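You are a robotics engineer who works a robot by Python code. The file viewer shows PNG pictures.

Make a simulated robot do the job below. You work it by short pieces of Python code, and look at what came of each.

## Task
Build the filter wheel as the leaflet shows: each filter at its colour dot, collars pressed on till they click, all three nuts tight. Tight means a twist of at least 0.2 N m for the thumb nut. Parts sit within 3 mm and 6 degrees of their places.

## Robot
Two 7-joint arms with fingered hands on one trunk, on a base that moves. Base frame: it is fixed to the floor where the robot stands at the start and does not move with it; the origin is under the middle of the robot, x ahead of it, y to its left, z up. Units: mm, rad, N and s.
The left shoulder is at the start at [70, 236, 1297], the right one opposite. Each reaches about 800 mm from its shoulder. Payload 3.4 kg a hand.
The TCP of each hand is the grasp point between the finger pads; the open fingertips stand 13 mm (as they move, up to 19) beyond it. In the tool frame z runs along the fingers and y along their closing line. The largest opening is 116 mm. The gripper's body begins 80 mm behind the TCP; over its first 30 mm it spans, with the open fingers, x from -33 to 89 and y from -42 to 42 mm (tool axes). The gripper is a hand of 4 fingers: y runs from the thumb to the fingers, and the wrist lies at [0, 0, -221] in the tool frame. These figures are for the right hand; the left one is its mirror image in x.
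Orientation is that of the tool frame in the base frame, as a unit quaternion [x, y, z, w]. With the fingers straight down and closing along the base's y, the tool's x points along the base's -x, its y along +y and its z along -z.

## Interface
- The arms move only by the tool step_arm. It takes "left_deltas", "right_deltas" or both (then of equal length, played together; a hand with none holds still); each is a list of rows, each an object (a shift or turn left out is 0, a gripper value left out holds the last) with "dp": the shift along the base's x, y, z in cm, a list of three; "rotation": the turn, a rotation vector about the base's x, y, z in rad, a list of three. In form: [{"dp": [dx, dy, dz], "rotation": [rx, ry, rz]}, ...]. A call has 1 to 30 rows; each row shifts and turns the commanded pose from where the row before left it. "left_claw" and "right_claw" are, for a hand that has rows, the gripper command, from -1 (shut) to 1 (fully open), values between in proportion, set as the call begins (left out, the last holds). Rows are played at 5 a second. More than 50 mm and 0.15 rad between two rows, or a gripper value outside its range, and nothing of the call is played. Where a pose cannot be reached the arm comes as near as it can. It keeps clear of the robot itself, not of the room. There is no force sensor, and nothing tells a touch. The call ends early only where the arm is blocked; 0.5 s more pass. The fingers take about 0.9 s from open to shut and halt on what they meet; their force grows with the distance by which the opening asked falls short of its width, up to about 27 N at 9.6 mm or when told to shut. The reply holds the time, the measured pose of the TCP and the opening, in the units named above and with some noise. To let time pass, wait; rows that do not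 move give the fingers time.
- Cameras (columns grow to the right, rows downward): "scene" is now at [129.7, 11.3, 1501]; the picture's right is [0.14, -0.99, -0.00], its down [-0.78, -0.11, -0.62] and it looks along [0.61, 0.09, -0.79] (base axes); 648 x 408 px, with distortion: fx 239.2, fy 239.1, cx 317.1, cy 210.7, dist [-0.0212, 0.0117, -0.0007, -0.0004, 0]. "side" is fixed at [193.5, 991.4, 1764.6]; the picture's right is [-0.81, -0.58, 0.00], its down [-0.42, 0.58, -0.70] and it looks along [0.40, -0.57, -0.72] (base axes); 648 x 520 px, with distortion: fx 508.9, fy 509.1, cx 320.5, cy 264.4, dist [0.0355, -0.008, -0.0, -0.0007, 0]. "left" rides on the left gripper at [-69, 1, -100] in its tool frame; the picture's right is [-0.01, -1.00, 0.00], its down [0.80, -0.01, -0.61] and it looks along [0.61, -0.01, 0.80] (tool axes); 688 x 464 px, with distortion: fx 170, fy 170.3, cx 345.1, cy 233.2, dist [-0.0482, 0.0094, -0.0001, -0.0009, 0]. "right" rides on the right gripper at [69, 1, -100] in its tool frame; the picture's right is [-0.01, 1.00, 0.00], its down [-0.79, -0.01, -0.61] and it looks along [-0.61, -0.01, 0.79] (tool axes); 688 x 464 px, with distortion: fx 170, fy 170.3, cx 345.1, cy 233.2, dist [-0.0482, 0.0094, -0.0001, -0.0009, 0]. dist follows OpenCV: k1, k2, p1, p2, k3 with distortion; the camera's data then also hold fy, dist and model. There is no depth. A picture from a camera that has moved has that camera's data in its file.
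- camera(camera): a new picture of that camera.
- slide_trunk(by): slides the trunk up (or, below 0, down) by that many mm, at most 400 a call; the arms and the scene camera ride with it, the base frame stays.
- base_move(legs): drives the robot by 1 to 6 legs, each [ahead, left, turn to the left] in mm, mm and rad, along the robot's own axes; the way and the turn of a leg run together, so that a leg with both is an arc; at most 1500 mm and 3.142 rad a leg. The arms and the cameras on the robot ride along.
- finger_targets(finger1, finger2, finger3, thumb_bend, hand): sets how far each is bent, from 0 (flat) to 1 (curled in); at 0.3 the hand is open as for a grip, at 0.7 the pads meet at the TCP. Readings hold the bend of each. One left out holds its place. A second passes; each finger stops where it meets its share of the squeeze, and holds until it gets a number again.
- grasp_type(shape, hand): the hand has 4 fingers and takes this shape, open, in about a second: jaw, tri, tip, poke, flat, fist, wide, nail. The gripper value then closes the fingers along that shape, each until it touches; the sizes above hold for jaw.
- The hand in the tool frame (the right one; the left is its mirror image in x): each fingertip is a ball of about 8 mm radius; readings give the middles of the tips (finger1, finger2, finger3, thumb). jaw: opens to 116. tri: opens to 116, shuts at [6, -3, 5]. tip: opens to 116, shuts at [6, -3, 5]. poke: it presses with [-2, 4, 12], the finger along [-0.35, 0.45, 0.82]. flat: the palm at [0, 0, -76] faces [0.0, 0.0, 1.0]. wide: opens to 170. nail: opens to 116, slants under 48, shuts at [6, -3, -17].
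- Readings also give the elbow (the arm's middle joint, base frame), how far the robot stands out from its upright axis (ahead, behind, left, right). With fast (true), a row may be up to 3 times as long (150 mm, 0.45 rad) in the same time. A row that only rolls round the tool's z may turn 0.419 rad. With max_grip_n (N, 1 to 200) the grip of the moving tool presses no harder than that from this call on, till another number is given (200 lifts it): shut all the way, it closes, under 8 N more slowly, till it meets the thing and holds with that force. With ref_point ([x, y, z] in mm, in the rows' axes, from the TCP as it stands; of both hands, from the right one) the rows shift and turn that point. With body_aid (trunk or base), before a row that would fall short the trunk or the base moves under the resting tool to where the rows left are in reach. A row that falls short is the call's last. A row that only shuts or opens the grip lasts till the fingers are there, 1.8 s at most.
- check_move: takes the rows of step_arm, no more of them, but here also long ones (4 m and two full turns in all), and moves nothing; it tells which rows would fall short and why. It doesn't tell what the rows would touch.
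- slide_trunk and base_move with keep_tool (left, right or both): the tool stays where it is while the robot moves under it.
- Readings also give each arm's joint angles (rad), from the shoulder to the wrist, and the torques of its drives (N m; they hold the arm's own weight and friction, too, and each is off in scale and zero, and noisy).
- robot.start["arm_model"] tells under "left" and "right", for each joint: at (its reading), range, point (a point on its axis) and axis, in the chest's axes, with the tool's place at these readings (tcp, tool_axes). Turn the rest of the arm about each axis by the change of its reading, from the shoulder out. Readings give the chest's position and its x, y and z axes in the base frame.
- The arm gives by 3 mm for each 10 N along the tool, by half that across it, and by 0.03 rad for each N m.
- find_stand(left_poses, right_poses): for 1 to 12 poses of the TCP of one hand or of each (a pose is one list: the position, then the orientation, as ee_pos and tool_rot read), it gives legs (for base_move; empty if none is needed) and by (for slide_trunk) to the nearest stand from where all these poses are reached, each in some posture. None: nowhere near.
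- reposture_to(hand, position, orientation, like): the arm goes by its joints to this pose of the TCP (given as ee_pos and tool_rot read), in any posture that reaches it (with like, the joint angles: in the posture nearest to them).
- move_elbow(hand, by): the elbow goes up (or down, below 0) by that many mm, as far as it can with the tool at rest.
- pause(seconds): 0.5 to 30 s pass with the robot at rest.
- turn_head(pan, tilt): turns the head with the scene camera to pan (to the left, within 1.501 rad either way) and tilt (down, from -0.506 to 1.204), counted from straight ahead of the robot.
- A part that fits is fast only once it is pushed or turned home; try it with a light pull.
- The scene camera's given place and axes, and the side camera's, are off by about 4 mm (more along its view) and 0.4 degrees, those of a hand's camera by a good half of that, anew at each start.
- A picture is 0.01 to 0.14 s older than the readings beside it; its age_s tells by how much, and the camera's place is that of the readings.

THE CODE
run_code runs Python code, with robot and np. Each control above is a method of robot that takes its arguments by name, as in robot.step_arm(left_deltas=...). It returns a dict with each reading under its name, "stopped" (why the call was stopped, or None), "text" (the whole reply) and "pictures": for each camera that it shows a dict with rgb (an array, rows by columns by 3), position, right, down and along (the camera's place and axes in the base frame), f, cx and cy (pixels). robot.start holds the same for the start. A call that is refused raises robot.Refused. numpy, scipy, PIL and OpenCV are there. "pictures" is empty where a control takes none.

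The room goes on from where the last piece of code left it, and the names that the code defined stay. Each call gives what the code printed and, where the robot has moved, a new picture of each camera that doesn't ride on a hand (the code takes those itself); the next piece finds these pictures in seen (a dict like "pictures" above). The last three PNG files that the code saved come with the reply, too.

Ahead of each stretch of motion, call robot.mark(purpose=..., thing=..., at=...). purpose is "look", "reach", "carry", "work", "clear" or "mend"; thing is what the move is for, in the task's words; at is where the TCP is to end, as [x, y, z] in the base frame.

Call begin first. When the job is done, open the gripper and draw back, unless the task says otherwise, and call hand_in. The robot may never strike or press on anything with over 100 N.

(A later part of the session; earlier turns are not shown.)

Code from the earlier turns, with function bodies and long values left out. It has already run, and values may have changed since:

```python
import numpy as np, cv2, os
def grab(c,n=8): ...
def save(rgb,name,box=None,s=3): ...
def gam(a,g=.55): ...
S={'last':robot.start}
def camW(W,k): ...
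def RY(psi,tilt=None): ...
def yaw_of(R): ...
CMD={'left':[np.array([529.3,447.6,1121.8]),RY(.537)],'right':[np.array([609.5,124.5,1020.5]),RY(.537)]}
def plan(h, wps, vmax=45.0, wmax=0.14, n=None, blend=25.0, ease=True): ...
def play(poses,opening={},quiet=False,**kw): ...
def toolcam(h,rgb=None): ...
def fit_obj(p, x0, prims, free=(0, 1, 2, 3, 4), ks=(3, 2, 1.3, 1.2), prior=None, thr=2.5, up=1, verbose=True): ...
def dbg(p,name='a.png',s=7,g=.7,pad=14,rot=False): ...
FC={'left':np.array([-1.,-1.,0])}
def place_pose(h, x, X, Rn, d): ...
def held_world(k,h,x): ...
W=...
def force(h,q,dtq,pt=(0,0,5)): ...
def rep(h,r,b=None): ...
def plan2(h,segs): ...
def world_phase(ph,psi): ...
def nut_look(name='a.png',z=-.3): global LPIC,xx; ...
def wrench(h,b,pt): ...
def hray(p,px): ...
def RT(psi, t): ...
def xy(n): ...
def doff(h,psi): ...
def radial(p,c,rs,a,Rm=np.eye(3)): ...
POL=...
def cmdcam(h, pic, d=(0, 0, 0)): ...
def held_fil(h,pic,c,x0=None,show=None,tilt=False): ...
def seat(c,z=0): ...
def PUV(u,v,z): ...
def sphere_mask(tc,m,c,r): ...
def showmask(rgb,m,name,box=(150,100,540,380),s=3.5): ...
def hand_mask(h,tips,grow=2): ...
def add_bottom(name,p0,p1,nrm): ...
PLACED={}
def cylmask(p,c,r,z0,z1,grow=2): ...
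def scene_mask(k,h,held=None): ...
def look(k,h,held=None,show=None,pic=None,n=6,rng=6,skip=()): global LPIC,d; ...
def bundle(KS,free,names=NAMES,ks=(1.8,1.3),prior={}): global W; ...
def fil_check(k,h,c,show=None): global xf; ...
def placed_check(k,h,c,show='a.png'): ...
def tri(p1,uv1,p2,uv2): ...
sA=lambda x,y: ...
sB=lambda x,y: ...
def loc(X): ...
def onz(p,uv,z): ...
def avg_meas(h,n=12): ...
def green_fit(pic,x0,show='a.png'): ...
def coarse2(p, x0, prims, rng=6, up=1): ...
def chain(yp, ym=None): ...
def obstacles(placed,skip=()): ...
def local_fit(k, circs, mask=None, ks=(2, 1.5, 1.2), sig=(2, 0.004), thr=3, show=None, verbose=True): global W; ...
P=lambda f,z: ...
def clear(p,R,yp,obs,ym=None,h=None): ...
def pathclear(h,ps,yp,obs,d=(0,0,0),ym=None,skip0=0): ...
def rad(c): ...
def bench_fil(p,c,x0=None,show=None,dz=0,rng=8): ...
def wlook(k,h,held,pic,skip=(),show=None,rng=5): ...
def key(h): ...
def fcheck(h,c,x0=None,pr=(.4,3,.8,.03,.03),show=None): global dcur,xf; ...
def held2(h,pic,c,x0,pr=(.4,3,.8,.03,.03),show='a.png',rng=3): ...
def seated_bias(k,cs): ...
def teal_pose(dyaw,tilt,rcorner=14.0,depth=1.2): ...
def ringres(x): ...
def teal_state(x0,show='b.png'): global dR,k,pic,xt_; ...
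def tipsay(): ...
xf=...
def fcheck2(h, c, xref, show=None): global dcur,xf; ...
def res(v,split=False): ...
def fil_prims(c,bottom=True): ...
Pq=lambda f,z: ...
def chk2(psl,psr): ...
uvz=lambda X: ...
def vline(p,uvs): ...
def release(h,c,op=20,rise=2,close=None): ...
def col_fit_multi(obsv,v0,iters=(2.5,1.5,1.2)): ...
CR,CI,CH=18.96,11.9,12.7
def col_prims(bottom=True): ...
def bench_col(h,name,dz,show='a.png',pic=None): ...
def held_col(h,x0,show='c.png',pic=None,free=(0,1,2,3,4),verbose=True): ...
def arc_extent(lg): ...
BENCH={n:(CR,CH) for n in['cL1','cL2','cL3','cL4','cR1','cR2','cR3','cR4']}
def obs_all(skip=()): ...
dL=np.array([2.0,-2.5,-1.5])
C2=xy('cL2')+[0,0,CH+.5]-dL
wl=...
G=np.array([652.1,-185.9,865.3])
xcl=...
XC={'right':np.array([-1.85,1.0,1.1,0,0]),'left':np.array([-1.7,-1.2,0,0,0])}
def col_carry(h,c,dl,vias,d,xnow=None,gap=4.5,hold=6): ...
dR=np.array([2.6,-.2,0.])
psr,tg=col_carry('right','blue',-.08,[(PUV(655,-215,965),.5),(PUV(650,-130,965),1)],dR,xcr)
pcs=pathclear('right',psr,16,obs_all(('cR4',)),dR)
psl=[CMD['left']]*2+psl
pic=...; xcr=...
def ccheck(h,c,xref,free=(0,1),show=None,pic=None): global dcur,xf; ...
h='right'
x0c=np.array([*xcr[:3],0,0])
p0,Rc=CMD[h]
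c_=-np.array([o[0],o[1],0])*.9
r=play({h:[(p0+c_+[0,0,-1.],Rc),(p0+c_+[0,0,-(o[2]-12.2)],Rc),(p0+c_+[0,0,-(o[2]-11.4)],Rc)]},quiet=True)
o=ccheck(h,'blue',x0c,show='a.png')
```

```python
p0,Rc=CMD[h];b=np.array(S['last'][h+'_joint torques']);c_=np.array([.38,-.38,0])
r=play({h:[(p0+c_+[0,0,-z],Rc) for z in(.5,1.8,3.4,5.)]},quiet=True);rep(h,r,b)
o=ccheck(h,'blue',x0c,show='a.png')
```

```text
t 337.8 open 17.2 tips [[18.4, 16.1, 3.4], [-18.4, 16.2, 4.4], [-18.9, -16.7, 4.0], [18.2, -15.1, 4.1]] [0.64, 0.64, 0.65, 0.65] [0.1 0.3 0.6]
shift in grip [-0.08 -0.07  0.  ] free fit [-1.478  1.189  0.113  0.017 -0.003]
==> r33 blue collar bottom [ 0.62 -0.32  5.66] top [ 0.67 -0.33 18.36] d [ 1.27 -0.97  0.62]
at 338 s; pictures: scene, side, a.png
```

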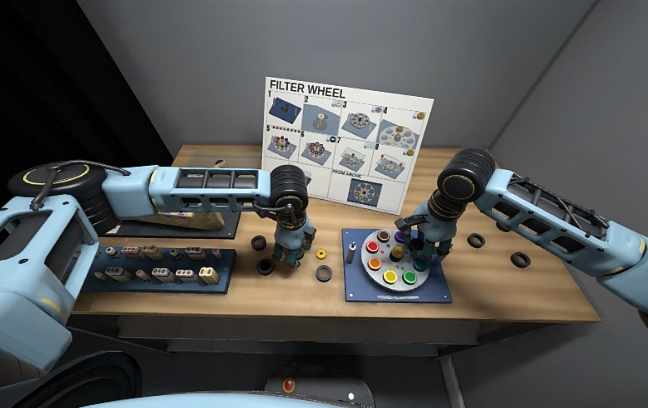

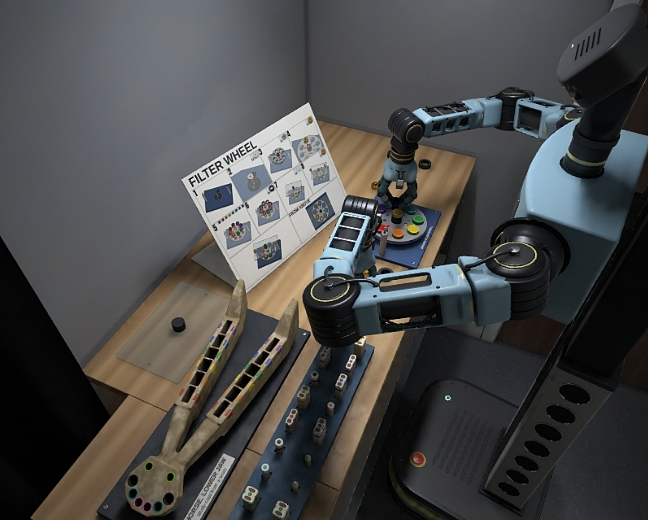

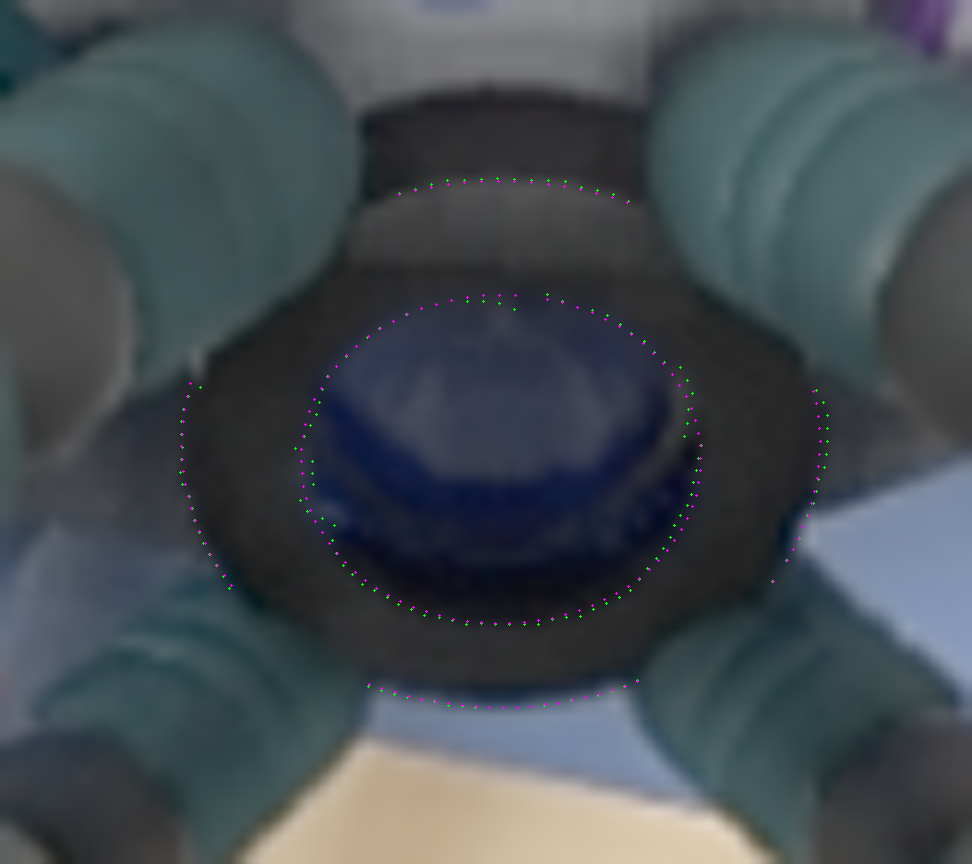

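```python
p0,Rc=CMD[h];c_=np.array([-.35,.2,0]);robot.mark(purpose='work',thing='collar',at=(p0+[0,0,-6]).tolist())
r=play({h:[(p0+c_+[0,0,-z],Rc) for z in(1.2,2.6,3.6)]},quiet=True);rep(h,r,b)
o=ccheck(h,'blue',x0c,free=(1,2))
r=play({h:[(p0+c_+[0,0,-z],Rc) for z in(4.8,6.)]},quiet=True);rep(h,r,b)
o=ccheck(h,'blue',x0c,free=(1,2),show='a.png')
```

```text
t 339.0 open 17.2 tips [[18.4, 16.1, 3.4], [-18.4, 16.2, 4.4], [-18.9, -16.7, 4.0], [18.2, -15.1, 4.1]] [0.64, 0.64, 0.65, 0.65] [-0.1  0.5  0.7]
shift in grip [ 0.    0.01 -0.17] free fit [-1.154  1.262 -0.407  0.019  0.005]
==> r34 blue collar bottom [0.3  0.06 2.52] top [ 0.34  0.03 15.22] d [ 1.26 -0.91  0.9 ]
t 339.6 open 17.2 tips [[18.7, 16.2, 4.4], [-19.6, 16.4, 3.9], [-18.9, -16.7, 4.0], [18.2, -15.1, 4.1]] [0.65, 0.64, 0.65, 0.65] [ 0.5 -0.4 -1.1]
shift in grip [ 0.   -0.12 -0.29] free fit [-1.605  1.081  0.113  0.004 -0.   ]
==> r35 blue collar bottom [-0.23  0.34  1.32] top [-0.2   0.31 14.02] d [ 0.83 -0.57  1.98]
at 340 s; pictures: scene, side, a.png
```

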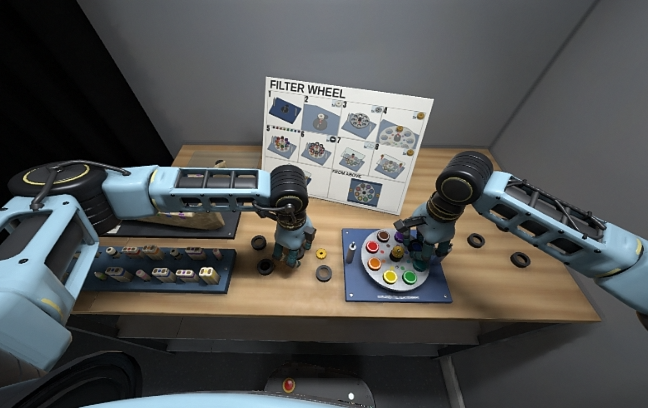

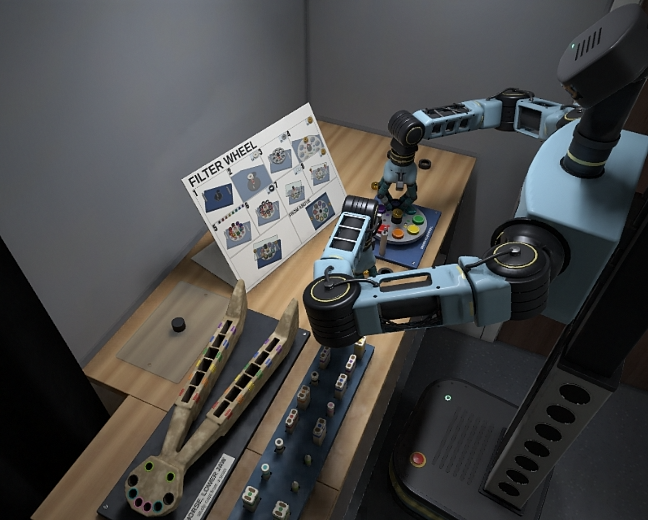

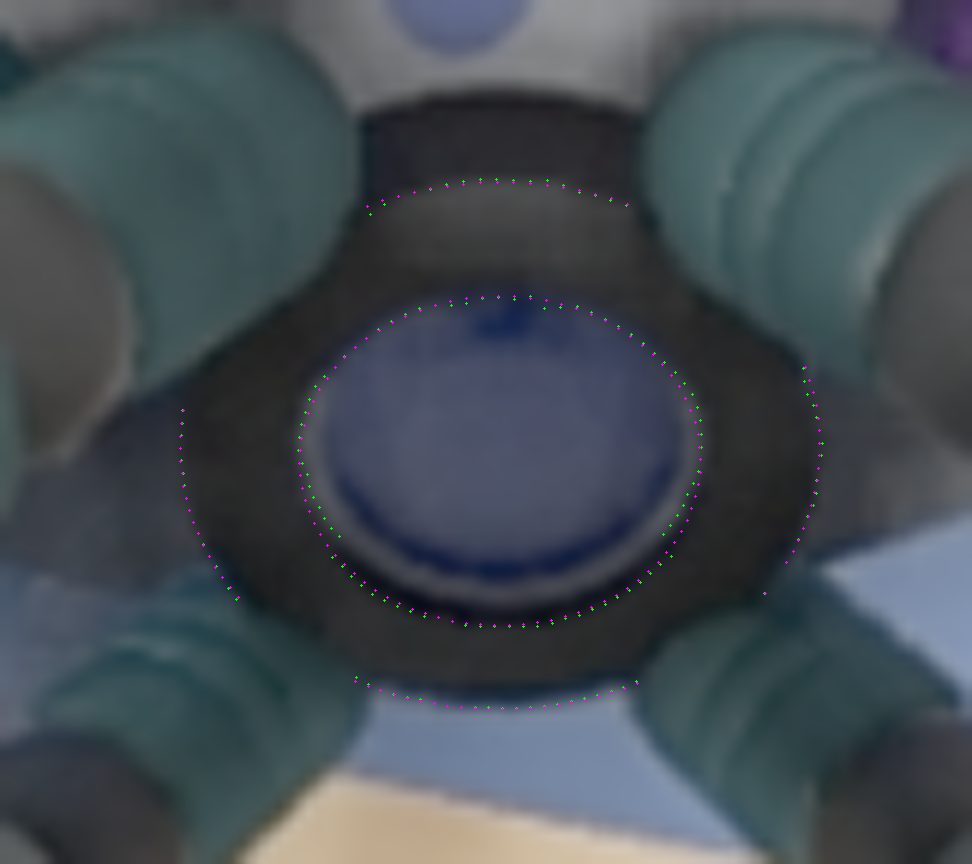

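```python
p0,Rc=CMD[h]
r=play({h:[(p0+[0,0,-z],Rc) for z in(1.,2.,3.)]},quiet=True);rep(h,r,b)
o=ccheck(h,'blue',x0c,free=(1,2),show='a.png')
```

```text
t 340.5 open 16.9 tips [[18.7, 16.2, 4.4], [-19.6, 16.4, 3.9], [-18.9, -16.7, 4.0], [18.2, -15.1, 4.1]] [0.65, 0.65, 0.65, 0.65] [ 0.   0.6 -5.6]
shift in grip [ 0.   -0.33 -0.94] free fit [-1.463  0.846 -0.79  -0.002  0.006]
==> r36 blue collar bottom [-0.14  0.08  0.31] top [-0.14  0.06 13.01] d [ 1.09 -0.72  3.32]
at 341 s; pictures: scene, side, a.png
```

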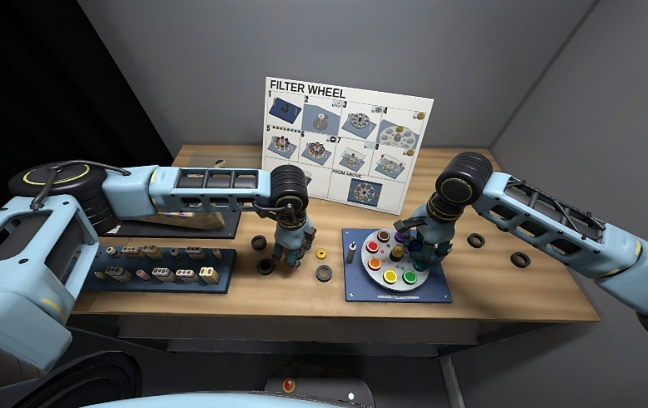

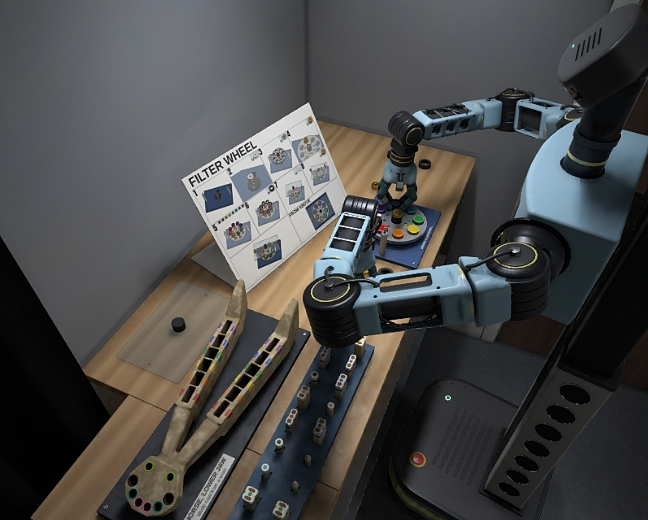

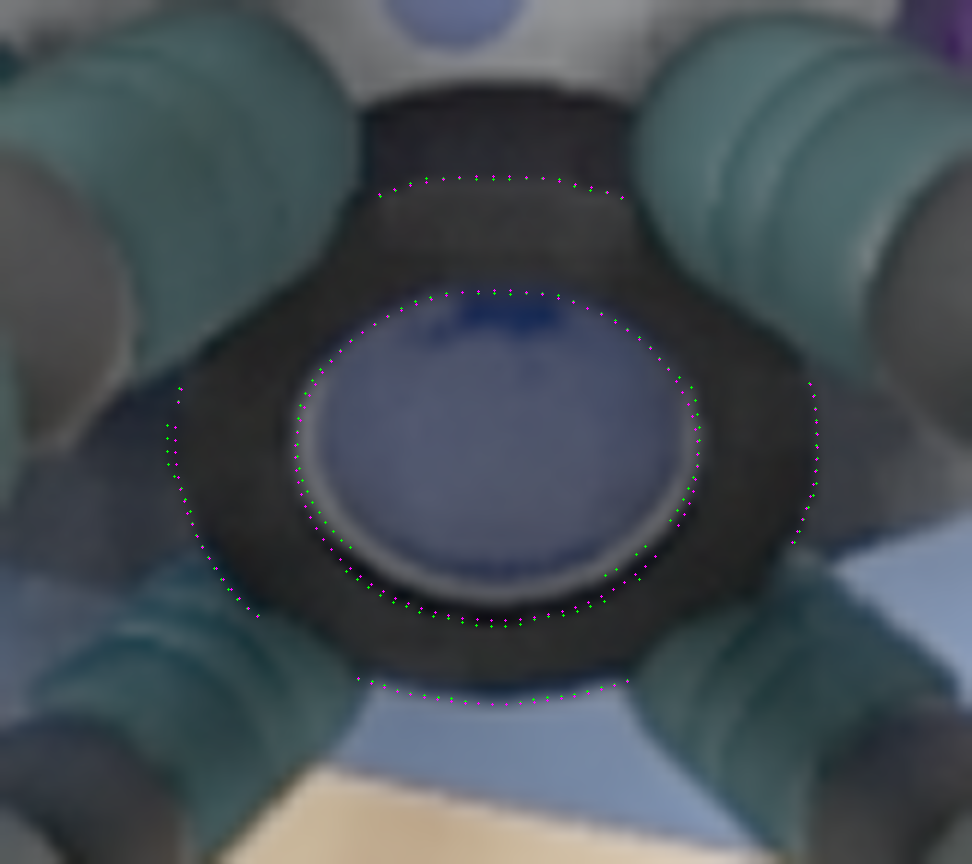

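```python
p0,Rc=CMD[h]
r=play({h:[(p0+[0,0,z],Rc) for z in(2.,4.,6.,7.5)]},quiet=True);rep(h,r,b)
o=ccheck(h,'blue',x0c,free=(1,2),show='a.png')
```

```text
t 342.4 open 17.0 tips [[18.7, 16.2, 4.4], [-19.0, 16.1, 5.1], [-18.9, -16.4, 5.2], [17.5, -16.0, 3.6]] [0.65, 0.64, 0.64, 0.64] [1.7 0.9 8.3]
shift in grip [ 0.   -0.28  1.19] free fit [-1.32   0.858  1.177 -0.012  0.006]
==> r37 blue collar bottom [-0.11 -0.02  0.23] top [-0.05 -0.05 12.93] d [ 1.13 -0.86 -2.13]
at 342 s; pictures: scene, side, a.png
```

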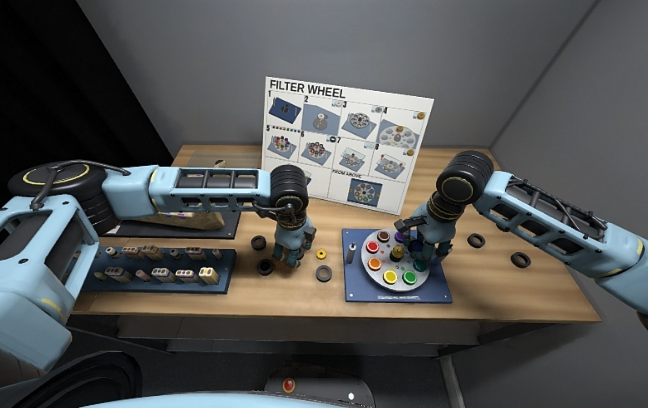

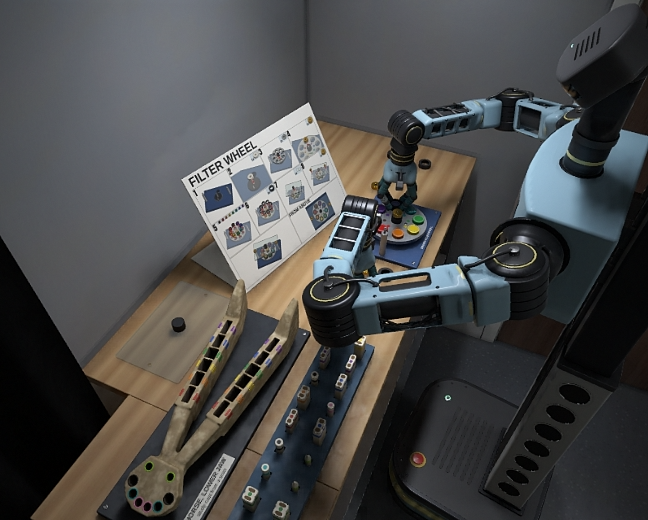

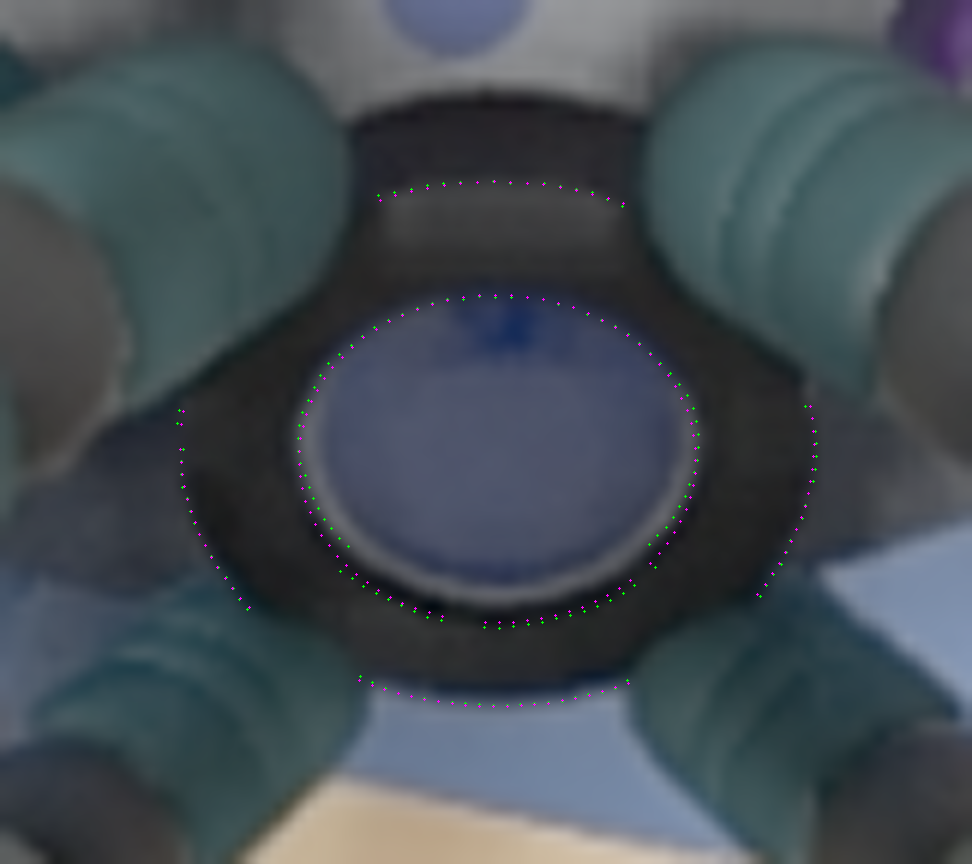

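```python
PLACED['blue']='collar';del BENCH['cR4']
xcl=held_col('left',XC['left'],free=(0,1,2),show=None);print(xcl[:3]-FC['left'])
dL=np.array([1.5,-2.6,-1.4]);dR=np.array([1.5,-.6,.6])
psl,tg=col_carry('left','green',0,[(PUV(560,110,955),.3),(PUV(540,-10,955),.8)],dL,xcl)
pcs=pathclear('left',psl,16,obs_all(('cL2',)),dL);print(len(psl),pcs[6:])
def reach_col(h,name,psi,vias,d,hover=38):
    p0,Rc=CMD[h];G=xy(name)+[0,0,CH+.4]-d;y0=yaw_of(Rc);dy=(psi-y0+np.pi)%(2*np.pi)-np.pi
    wp=[(p0+[0,0,30],Rc)]+[(v_,RY(y0+dy*f)) for v_,f in vias]+[(G+[0,0,hover+30],RY(psi)),(G+[0,0,hover],RY(psi))]
    return plan(h,wp,vmax=38,blend=10),G
psr,G=reach_col('right','cR1',-.1,[(PUV(655,-125,975),.1),(PUV(680,-230,965),.7)],dR)
pcr=pathclear('right',psr,17.5,obs_all(),dR);print(len(psr),pcr)
if chk2(psl,psr) and min(pcs[6:])[0]>3 and min(pcr[1:])[0]>3:
    robot.mark(purpose='carry',thing='collar',at=tg.tolist())
    r=play({'left':psl,'right':psr},{'left':0,'right':19},max_grip_n=4)
    pic=grab('left',10);xcl=held_col('left',XC['left'],pic=pic);save(gam(pic['rgb'],.6),'b.png',s=2)
    x0c=np.array([*xcl[:3],0,0]);o=ccheck('left','green',x0c,pic=pic)
```

```text
fit [-1.218 -0.985 -0.582  0.     0.   ] sd [0.061 0.024 0.095] n [128, 84, 40] med px 0.114
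[-0.2179156   0.01494888 -0.58228148]
19 [(17.1, 'nutA'), (18.8, 'nutA'), (25.5, 'nutA'), (39.9, 'nutA'), (31.8, 'studL'), (29.8, 'studL'), (18.5, 'studL'), (17.6, 'studL'), (34.3, 'postL'), (32.3, 'nut'), (17.4, 'nut'), (16.1, 'yellow'), (7.7, 'yellow')]
11 [(-0.2, 'blue'), (8.5, 'studR'), (16.8, 'studR'), (20.9, 'studR'), (19.6, 'studR'), (30.6, 'studR'), (53.2, 'studR'), (65.4, 'postR'), (58.3, 'cR1'), (37.4, 'cR1'), (26.6, 'cR1')]
every row is in reach
left fingertips at the last pose, as now bent (base frame): [[565.0, 59.0, 912.0], [533.0, 38.0, 912.0], [561.0, -6.0, 912.0], [592.0, 14.0, 912.0]]
right fingertips at the last pose, as now bent (base frame): [[702.0, -139.0, 899.0], [740.0, -143.0, 898.0], [737.0, -175.0, 898.0], [700.0, -171.0, 899.0]]
left t 347.8 pos [562.   27.1 916.8] err [-1.3 -2.3 -2.2] rerr [0.006 0.002 0.001] yaw 0.572 open 13.7 
  q [1.414, -0.234, -1.609, 1.325, -1.719, 1.534, 0.499] tq [11.94, -1.33, 5.26, 0.7, -0.03, -0.02, 0.01] 
  elbow [509.0, 328.9, 1156.2] tips [[-18.4, 16.6, 4.6], [18.3, 16.5, 5.3], [18.8, -16.8, 3.9], [-19.8, -15.8, 4.0]] [0.65, 0.64, 0.64, 0.66]
right t 347.8 pos [ 719.7 -157.   902.8] err [-0.7  0.4  0.2] rerr [ 0.004 -0.     0.002] yaw -0.098 open 18.6 
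  q [1.101, 1.054, -1.168, 1.557, 1.346, -1.553, -0.949] tq [9.5, 3.24, 6.22, 0.8, 0.05, 0.03, -0.15] 
  elbow [437.2, -280.8, 1132.5] tips [[19.3, 16.7, 4.5], [-19.4, 17.1, 5.1], [-19.1, -17.8, 5.1], [17.9, -17.3, 4.4]] [0.64, 0.64, 0.64, 0.64]
fit [-0.991 -0.919 -0.112  0.004 -0.001] sd [0.088 0.031 0.149 0.007 0.004] n [71, 80, 15] med px 0.095
shift in grip [ 0.   -0.01  0.  ] free fit [-0.986 -0.918 -0.105  0.004 -0.   ]
==> l48 green collar bottom [-2.14  0.02 14.74] top [-2.08 -0.04 27.44] d [ 0.16 -2.48 -1.27]
at 348 s; pictures: scene, side, c.png, b.png
```

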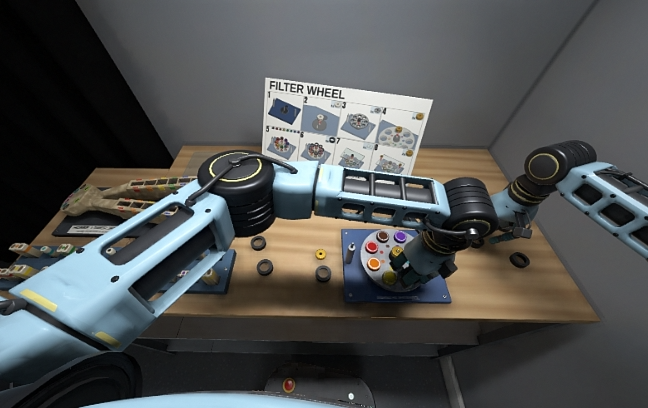

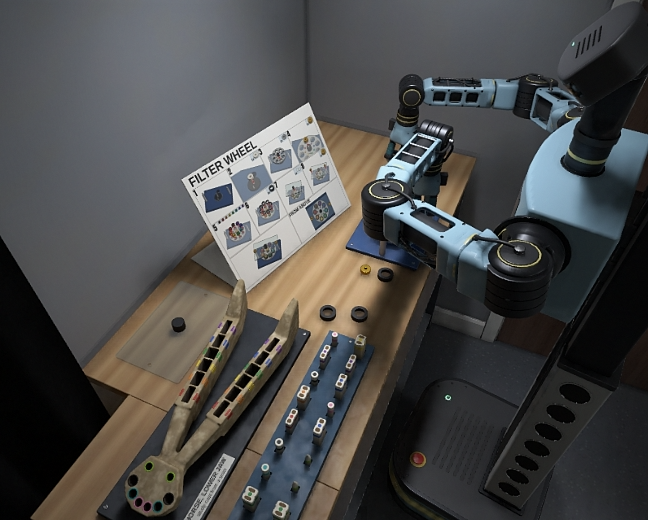

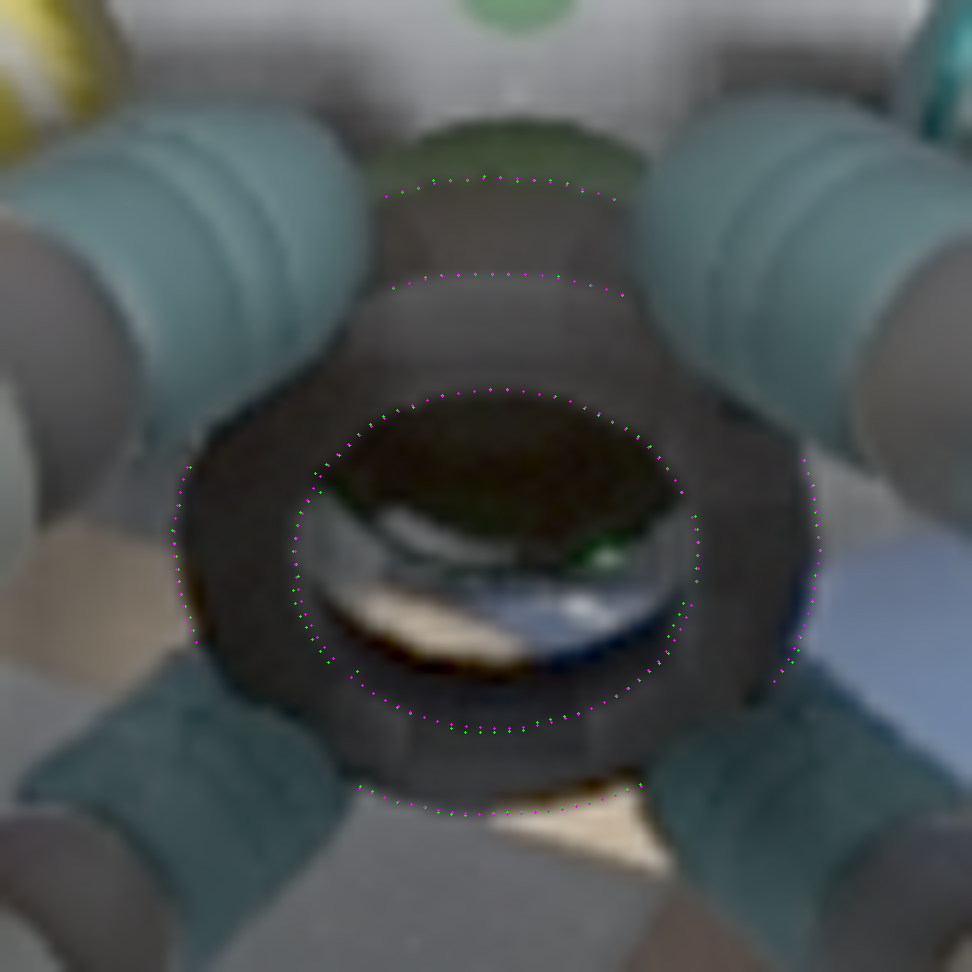

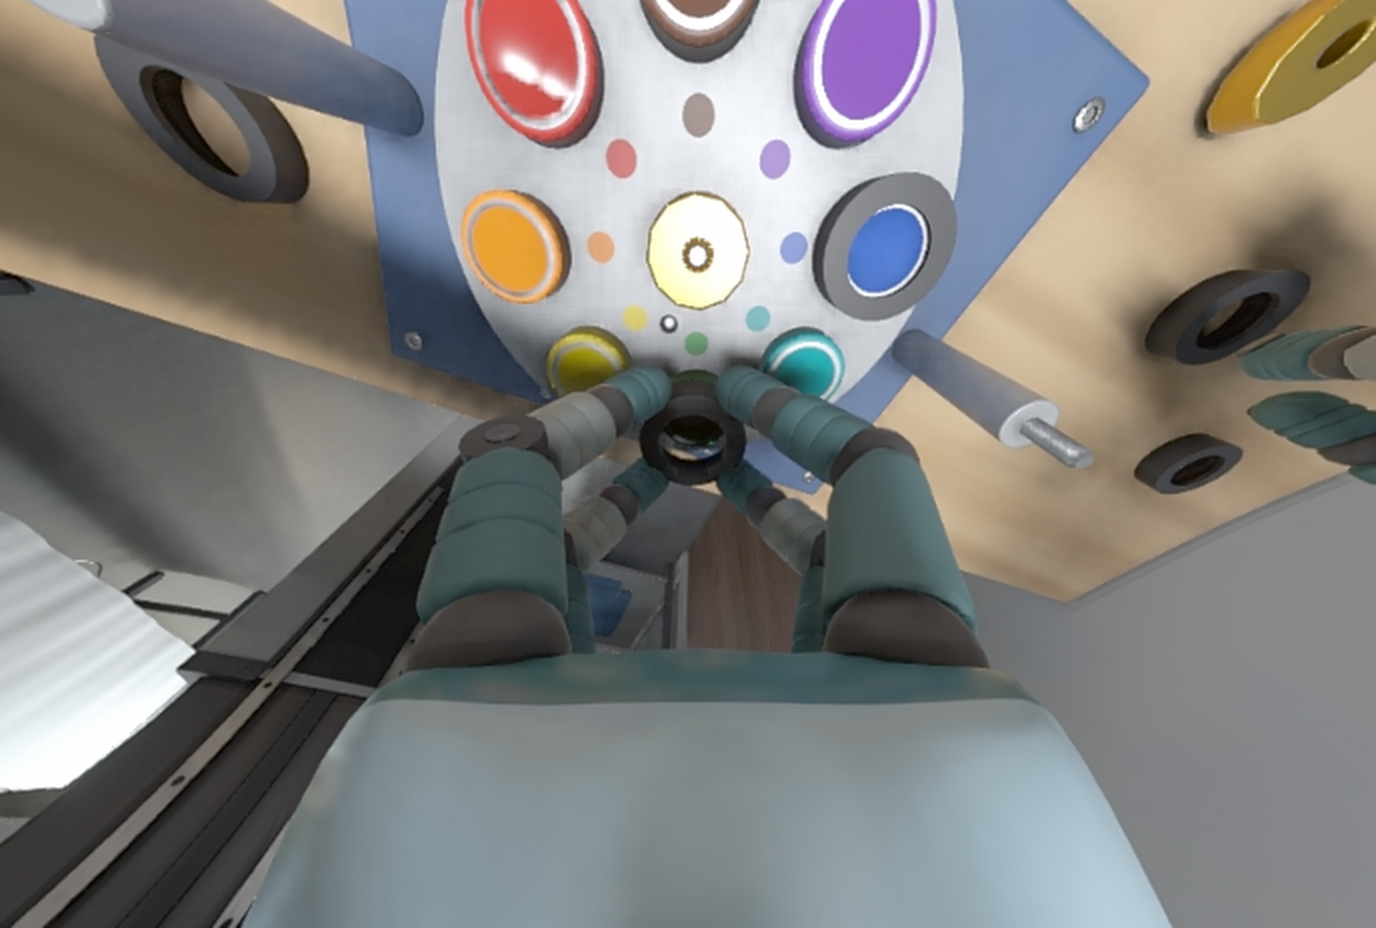

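```python
del BENCH['cL2'];XC['left']=np.array([-1.0,-.95,0,0,0])
def seated(k,cs):
    p=camW(W,k)
    for c in cs:
        if PLACED[c]=='filter':
            P_=fil_prims(c,False);x=fit_obj(p,[*seat(c,10),0,0],P_,ks=(2,1.2),thr=1.5,verbose=False,prior=(2,2,3,.2,.2))
        else: x=fit_obj(p,[*seat(c,13),0,0],col_prims(False),ks=(2,1.2),thr=2,verbose=False,prior=(2,2,3,.2,.2))
        print('  ',c,PLACED[c],(x[:3]-seat(c)).round(2),x[3:].round(3),len(S['dbg'][0]))
POL['yellow']=(.1,.1,1);seated('l48',['purple','blue','teal','orange','red'])
def centre(h,c,o,other=None,ops={}):
    p0,Rc=CMD[h];c_=-np.array([o[0],o[1],0])*.85
    ps={h:[(p0+c_+[0,0,-1.],Rc),(p0+c_+[0,0,-(o[2]-12.3)],Rc),(p0+c_+[0,0,-(o[2]-11.5)],Rc)]}
    if other: ps.update(other)
    r=play(ps,ops,True);return ccheck(h,c,x0c,show='a.png')
xb_=bench_col('right','cR1',.6,show=None)
psr=[CMD['right']]+plan('right',[(np.array([xb_[0],xb_[1],xb_[2]+.4]),None)],vmax=12)
o=centre('left','green',o,{'right':psr},{'right':36})
```

```text
purple filter [0.62 0.15 9.68] [ 0.004 -0.007] 108
   blue collar [ 0.12 -0.08 12.74] [-0.004 -0.001] 203
   teal filter [-0.16 -0.74  7.68] [-0.023 -0.035] 103
   orange filter [-0.14  0.24  9.73] [ 0.001 -0.009] 155
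   red filter [ 0.17 -0.11 10.57] [-0.011  0.027] 99
fit [ 720.129 -157.022  864.216    0.       0.   ] sd [0.037 0.048] n [66, 60, 34] med px 0.186
cR1 from cmd [ -0.28   0.42 -38.4 ] from map [-1.78  1.02]
shift in grip [-0.05 -0.    0.  ] free fit [-1.046 -0.898 -0.125  0.005  0.008]
==> l49 green collar bottom [-0.16  0.   11.49] top [-0.12 -0.07 24.19] d [ 0.27 -2.53 -1.28]
at 350 s; pictures: scene, side, a.png
```

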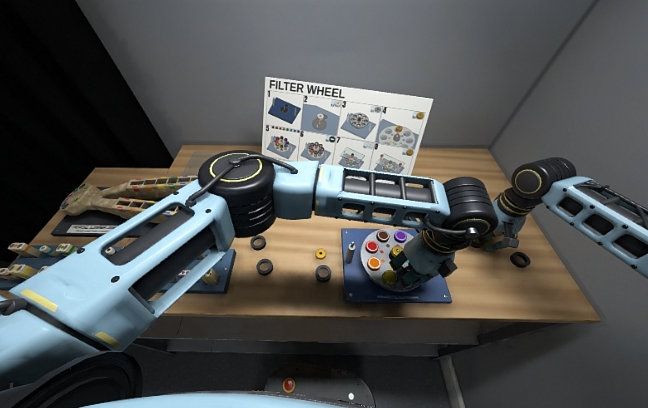

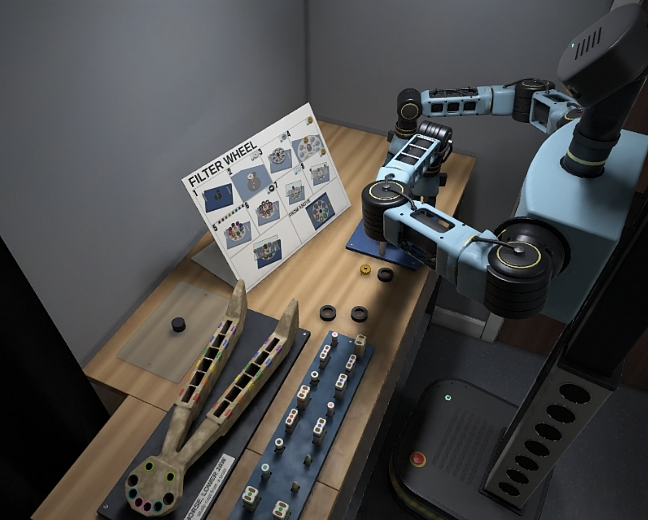

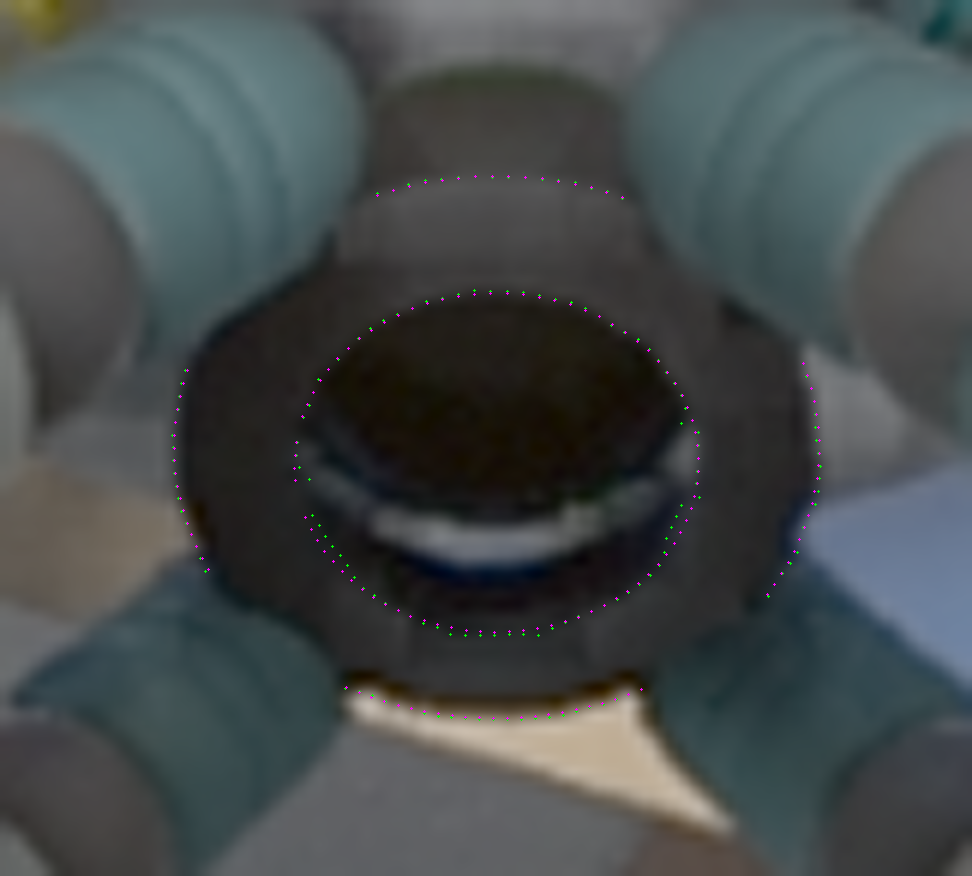

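```python
def fz(h,b): r=S['last'];return force(h,r[h+'_joint angles'],np.array(r[h+'_joint torques'])-b,(0,0,5))[1]
def press_A(h,c,o):
    p0,Rc=CMD[h];b=np.array(S['last'][h+'_joint torques']);c_=-np.array([o[0],o[1],0])*.6;z0=o[2]
    robot.mark(purpose='work',thing='collar',at=(p0+[0,0,-z0]).tolist())
    play({h:[(p0+c_+[0,0,-(z0-z)],Rc) for z in(10.5,8.8,7,5.5)]},quiet=True);F=fz(h,b);print('half on: force',F.round(1))
    o2=ccheck(h,c,x0c,free=(1,2),show='a.png')
    if F[2]<-3.2 or o2[2]>7.3: print('CAUGHT?');return False
    play({h:[(p0+c_+[0,0,-(z0-z)],Rc) for z in(3.5,1.2,-.8,-2.3,-3.2)]},quiet=True);print('pressed: force',fz(h,b).round(1))
    o3=ccheck(h,c,x0c,free=(1,2))
    play({h:[(p0+c_+[0,0,-(z0-z)],Rc) for z in(-1,1.6,3.4)]},quiet=True);F=fz(h,b);print('pull: force',F.round(1))
    o4=ccheck(h,c,x0c,free=(1,2),show='a.png');ok=F[2]>3 and o4[2]<1.3
    if ok: PLACED[c]='collar'
    print('LATCHED' if ok else 'NOT SURE');return ok
ok=press_A('left','green',o)
```

```text
half on: force [-0.1  0.   0.3]
shift in grip [ 0.    0.2  -0.49] free fit [-0.902 -0.695 -0.499  0.012 -0.006]
==> l50 green collar bottom [-0.42 -0.28  6.12] top [-0.36 -0.35 18.82] d [ 0.08 -2.95 -1.15]
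pressed: force [-0.9  0.7 -6.6]
shift in grip [ 0.    0.35 -0.66] free fit [-1.237 -0.556 -1.158  0.005 -0.008]
==> l51 green collar bottom [-0.07 -0.04  0.04] top [-0.07 -0.09 12.74] d [ 0.45 -2.82  1.3 ]
pull: force [-0.3  1.5  7.1]
shift in grip [0.   0.41 0.9 ] free fit [-1.12  -0.484  0.556  0.011 -0.008]
==> l52 green collar bottom [-0.1   0.05  0.09] top [-0.05 -0.03 12.79] d [ 0.5  -2.82 -3.69]
LATCHED
at 354 s; pictures: scene, side, a.png
```

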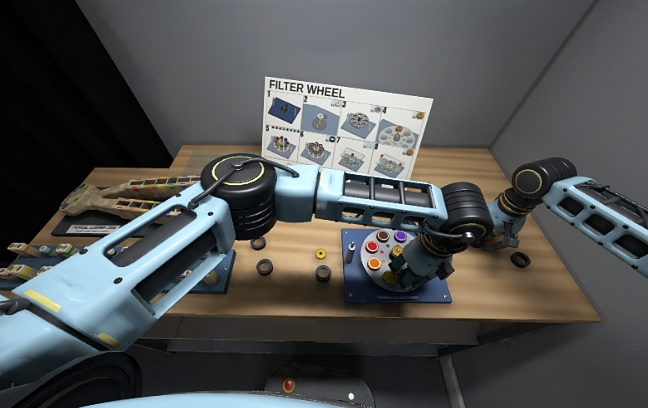

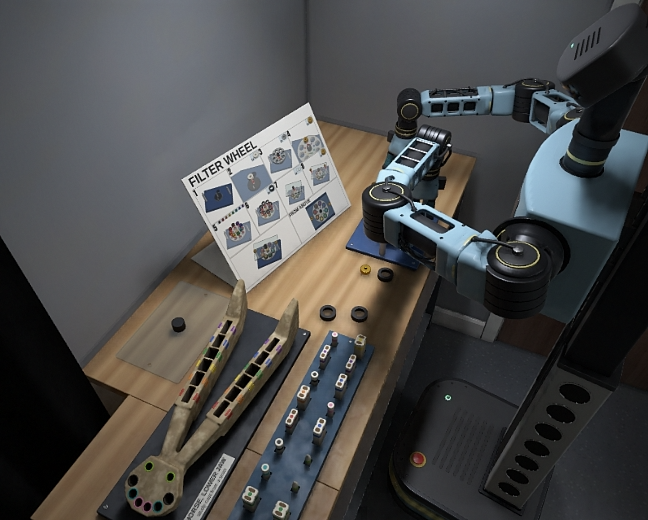

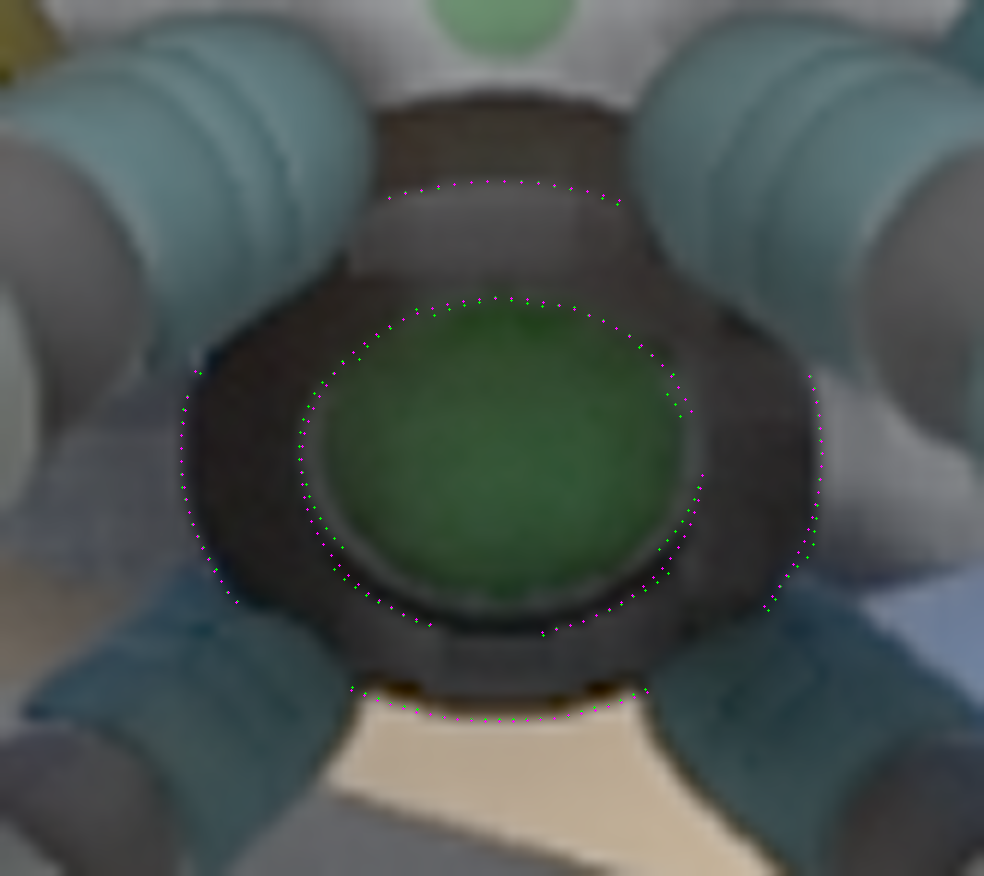

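```python
def step_col(hc,name,c,dl,vias,hr,rname,rpsi,rvias,op_rel=19,yrel=17.5,run=True):
    # hc closes on its collar and carries it over filter c; hr leaves the wheel for collar rname
    global x0c,o,xnow
    D={'left':dL,'right':dR}
    xnow=held_col(hc,XC[hc],free=(0,1,2),show=None,verbose=False);print('on bench',(xnow[:3]-XC[hc][:3]).round(2))
    assert np.linalg.norm(xnow[:3]-XC[hc][:3])<3.5
    psc,tg=col_carry(hc,c,dl,vias,D[hc],xnow);pc_=pathclear(hc,psc,16,obs_all((name,)),D[hc]);print(len(psc),pc_[6:])
    ps={hc:psc};ops={hc:0};okk=min(pc_[6:])[0]>2.5
    if hr:
        psr_,G=reach_col(hr,rname,rpsi,rvias,D[hr]);pr2=pathclear(hr,psr_,yrel,obs_all(),D[hr]);print(len(psr_),pr2);ps[hr]=psr_;ops[hr]=op_rel;okk&=min(pr2[1:])[0]>3
        okk&=chk2(ps['left'],ps['right'])
    if not(okk and run): print('NOT RUN');return None
    robot.mark(purpose='carry',thing='collar',at=tg.tolist())
    r=play(ps,ops,max_grip_n=4);del BENCH[name]
    pic=grab(hc,10);xc_=held_col(hc,XC[hc],pic=pic);save(gam(pic['rgb'],.6),'b.png',s=2)
    x0c=np.array([*xc_[:3],0,0]);o=ccheck(hc,c,x0c,pic=pic);return o
dL=np.array([1.3,-2.4,-1.3]);dR=np.array([1.4,-.9,.8]);XC['right']=np.array([-1.7,1.1,.8,0,0])
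o=step_col('right','cR1','brown',0,[(PUV(690,-190,950),.4),(PUV(675,-80,950),.9)],'left','cL3',-1.0,[(PUV(545,-40,965),.2),(PUV(545,120,960),.7)])
```

```text
on bench [-0.19  0.01 -1.32]
18 [(37.3, 'nutR'), (43.1, 'nutR'), (50.4, 'nutR'), (48.4, 'nutR'), (48.2, 'postR'), (43.7, 'postR'), (41.1, 'blue'), (36.3, 'blue'), (32.0, 'nut'), (19.4, 'nut'), (15.9, 'purple'), (7.5, 'purple')]
15 [(-0.6, 'green'), (15.0, 'green'), (25.9, 'nut'), (36.2, 'nut'), (41.8, 'studL'), (32.2, 'studL'), (31.4, 'studL'), (36.7, 'studL'), (50.5, 'postL'), (63.2, 'postL'), (74.4, 'cL4'), (63.9, 'cL3'), (51.7, 'tooth'), (37.5, 'cL3'), (26.6, 'cL3')]
every row is in reach
left fingertips at the last pose, as now bent (base frame): [[558.0, 348.0, 897.0], [539.0, 380.0, 897.0], [511.0, 362.0, 898.0], [533.0, 332.0, 897.0]]
right fingertips at the last pose, as now bent (base frame): [[629.0, 101.0, 912.0], [661.0, 121.0, 912.0], [689.0, 77.0, 912.0], [657.0, 57.0, 912.0]]
right t 359.2 pos [659.7  88.6 916.5] err [ 0.1  0.1 -0.2] rerr [-0.002  0.001 -0.002] yaw 0.566 open 15.1 
  q [1.208, 0.585, -1.312, 1.758, 1.281, -1.674, -0.953] tq [10.47, 0.51, 6.22, 1.26, 0.05, 0.06, -0.19] 
  elbow [516.3, -182.3, 1119.2] tips [[19.0, 14.0, 4.9], [-19.1, 16.2, 4.9], [-19.1, -13.8, 3.9], [19.1, -15.2, 4.7]] [0.66, 0.64, 0.66, 0.65]
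left t 359.2 pos [535.2 355.8 901.7] err [ 0.1 -2.3 -2.8] rerr [0.007 0.001 0.001] yaw -0.999 open 18.2 
  q [1.403, 1.0, -1.655, 2.272, -1.791, 1.464, -1.346] tq [9.86, -0.04, 4.73, 0.84, 0.0, -0.04, 0.04] 
  elbow [403.0, 628.2, 1164.4] tips [[-19.4, 17.7, 4.8], [19.2, 18.3, 5.6], [19.6, -17.5, 3.8], [-18.3, -18.0, 5.4]] [0.63, 0.63, 0.64, 0.64]
fit [-1.928  0.726  0.803  0.002  0.007] sd [0.142 0.04  0.208 0.008 0.005] n [64, 74] med px 0.137
shift in grip [ 0.   -0.02  0.  ] free fit [-1.927  0.721  0.795  0.003  0.007]
==> r38 brown collar bottom [ 2.24  0.61 13.94] top [ 2.28  0.65 26.64] d [ 3.28 -0.05  0.24]
at 359 s; pictures: scene, side, c.png, b.png
```

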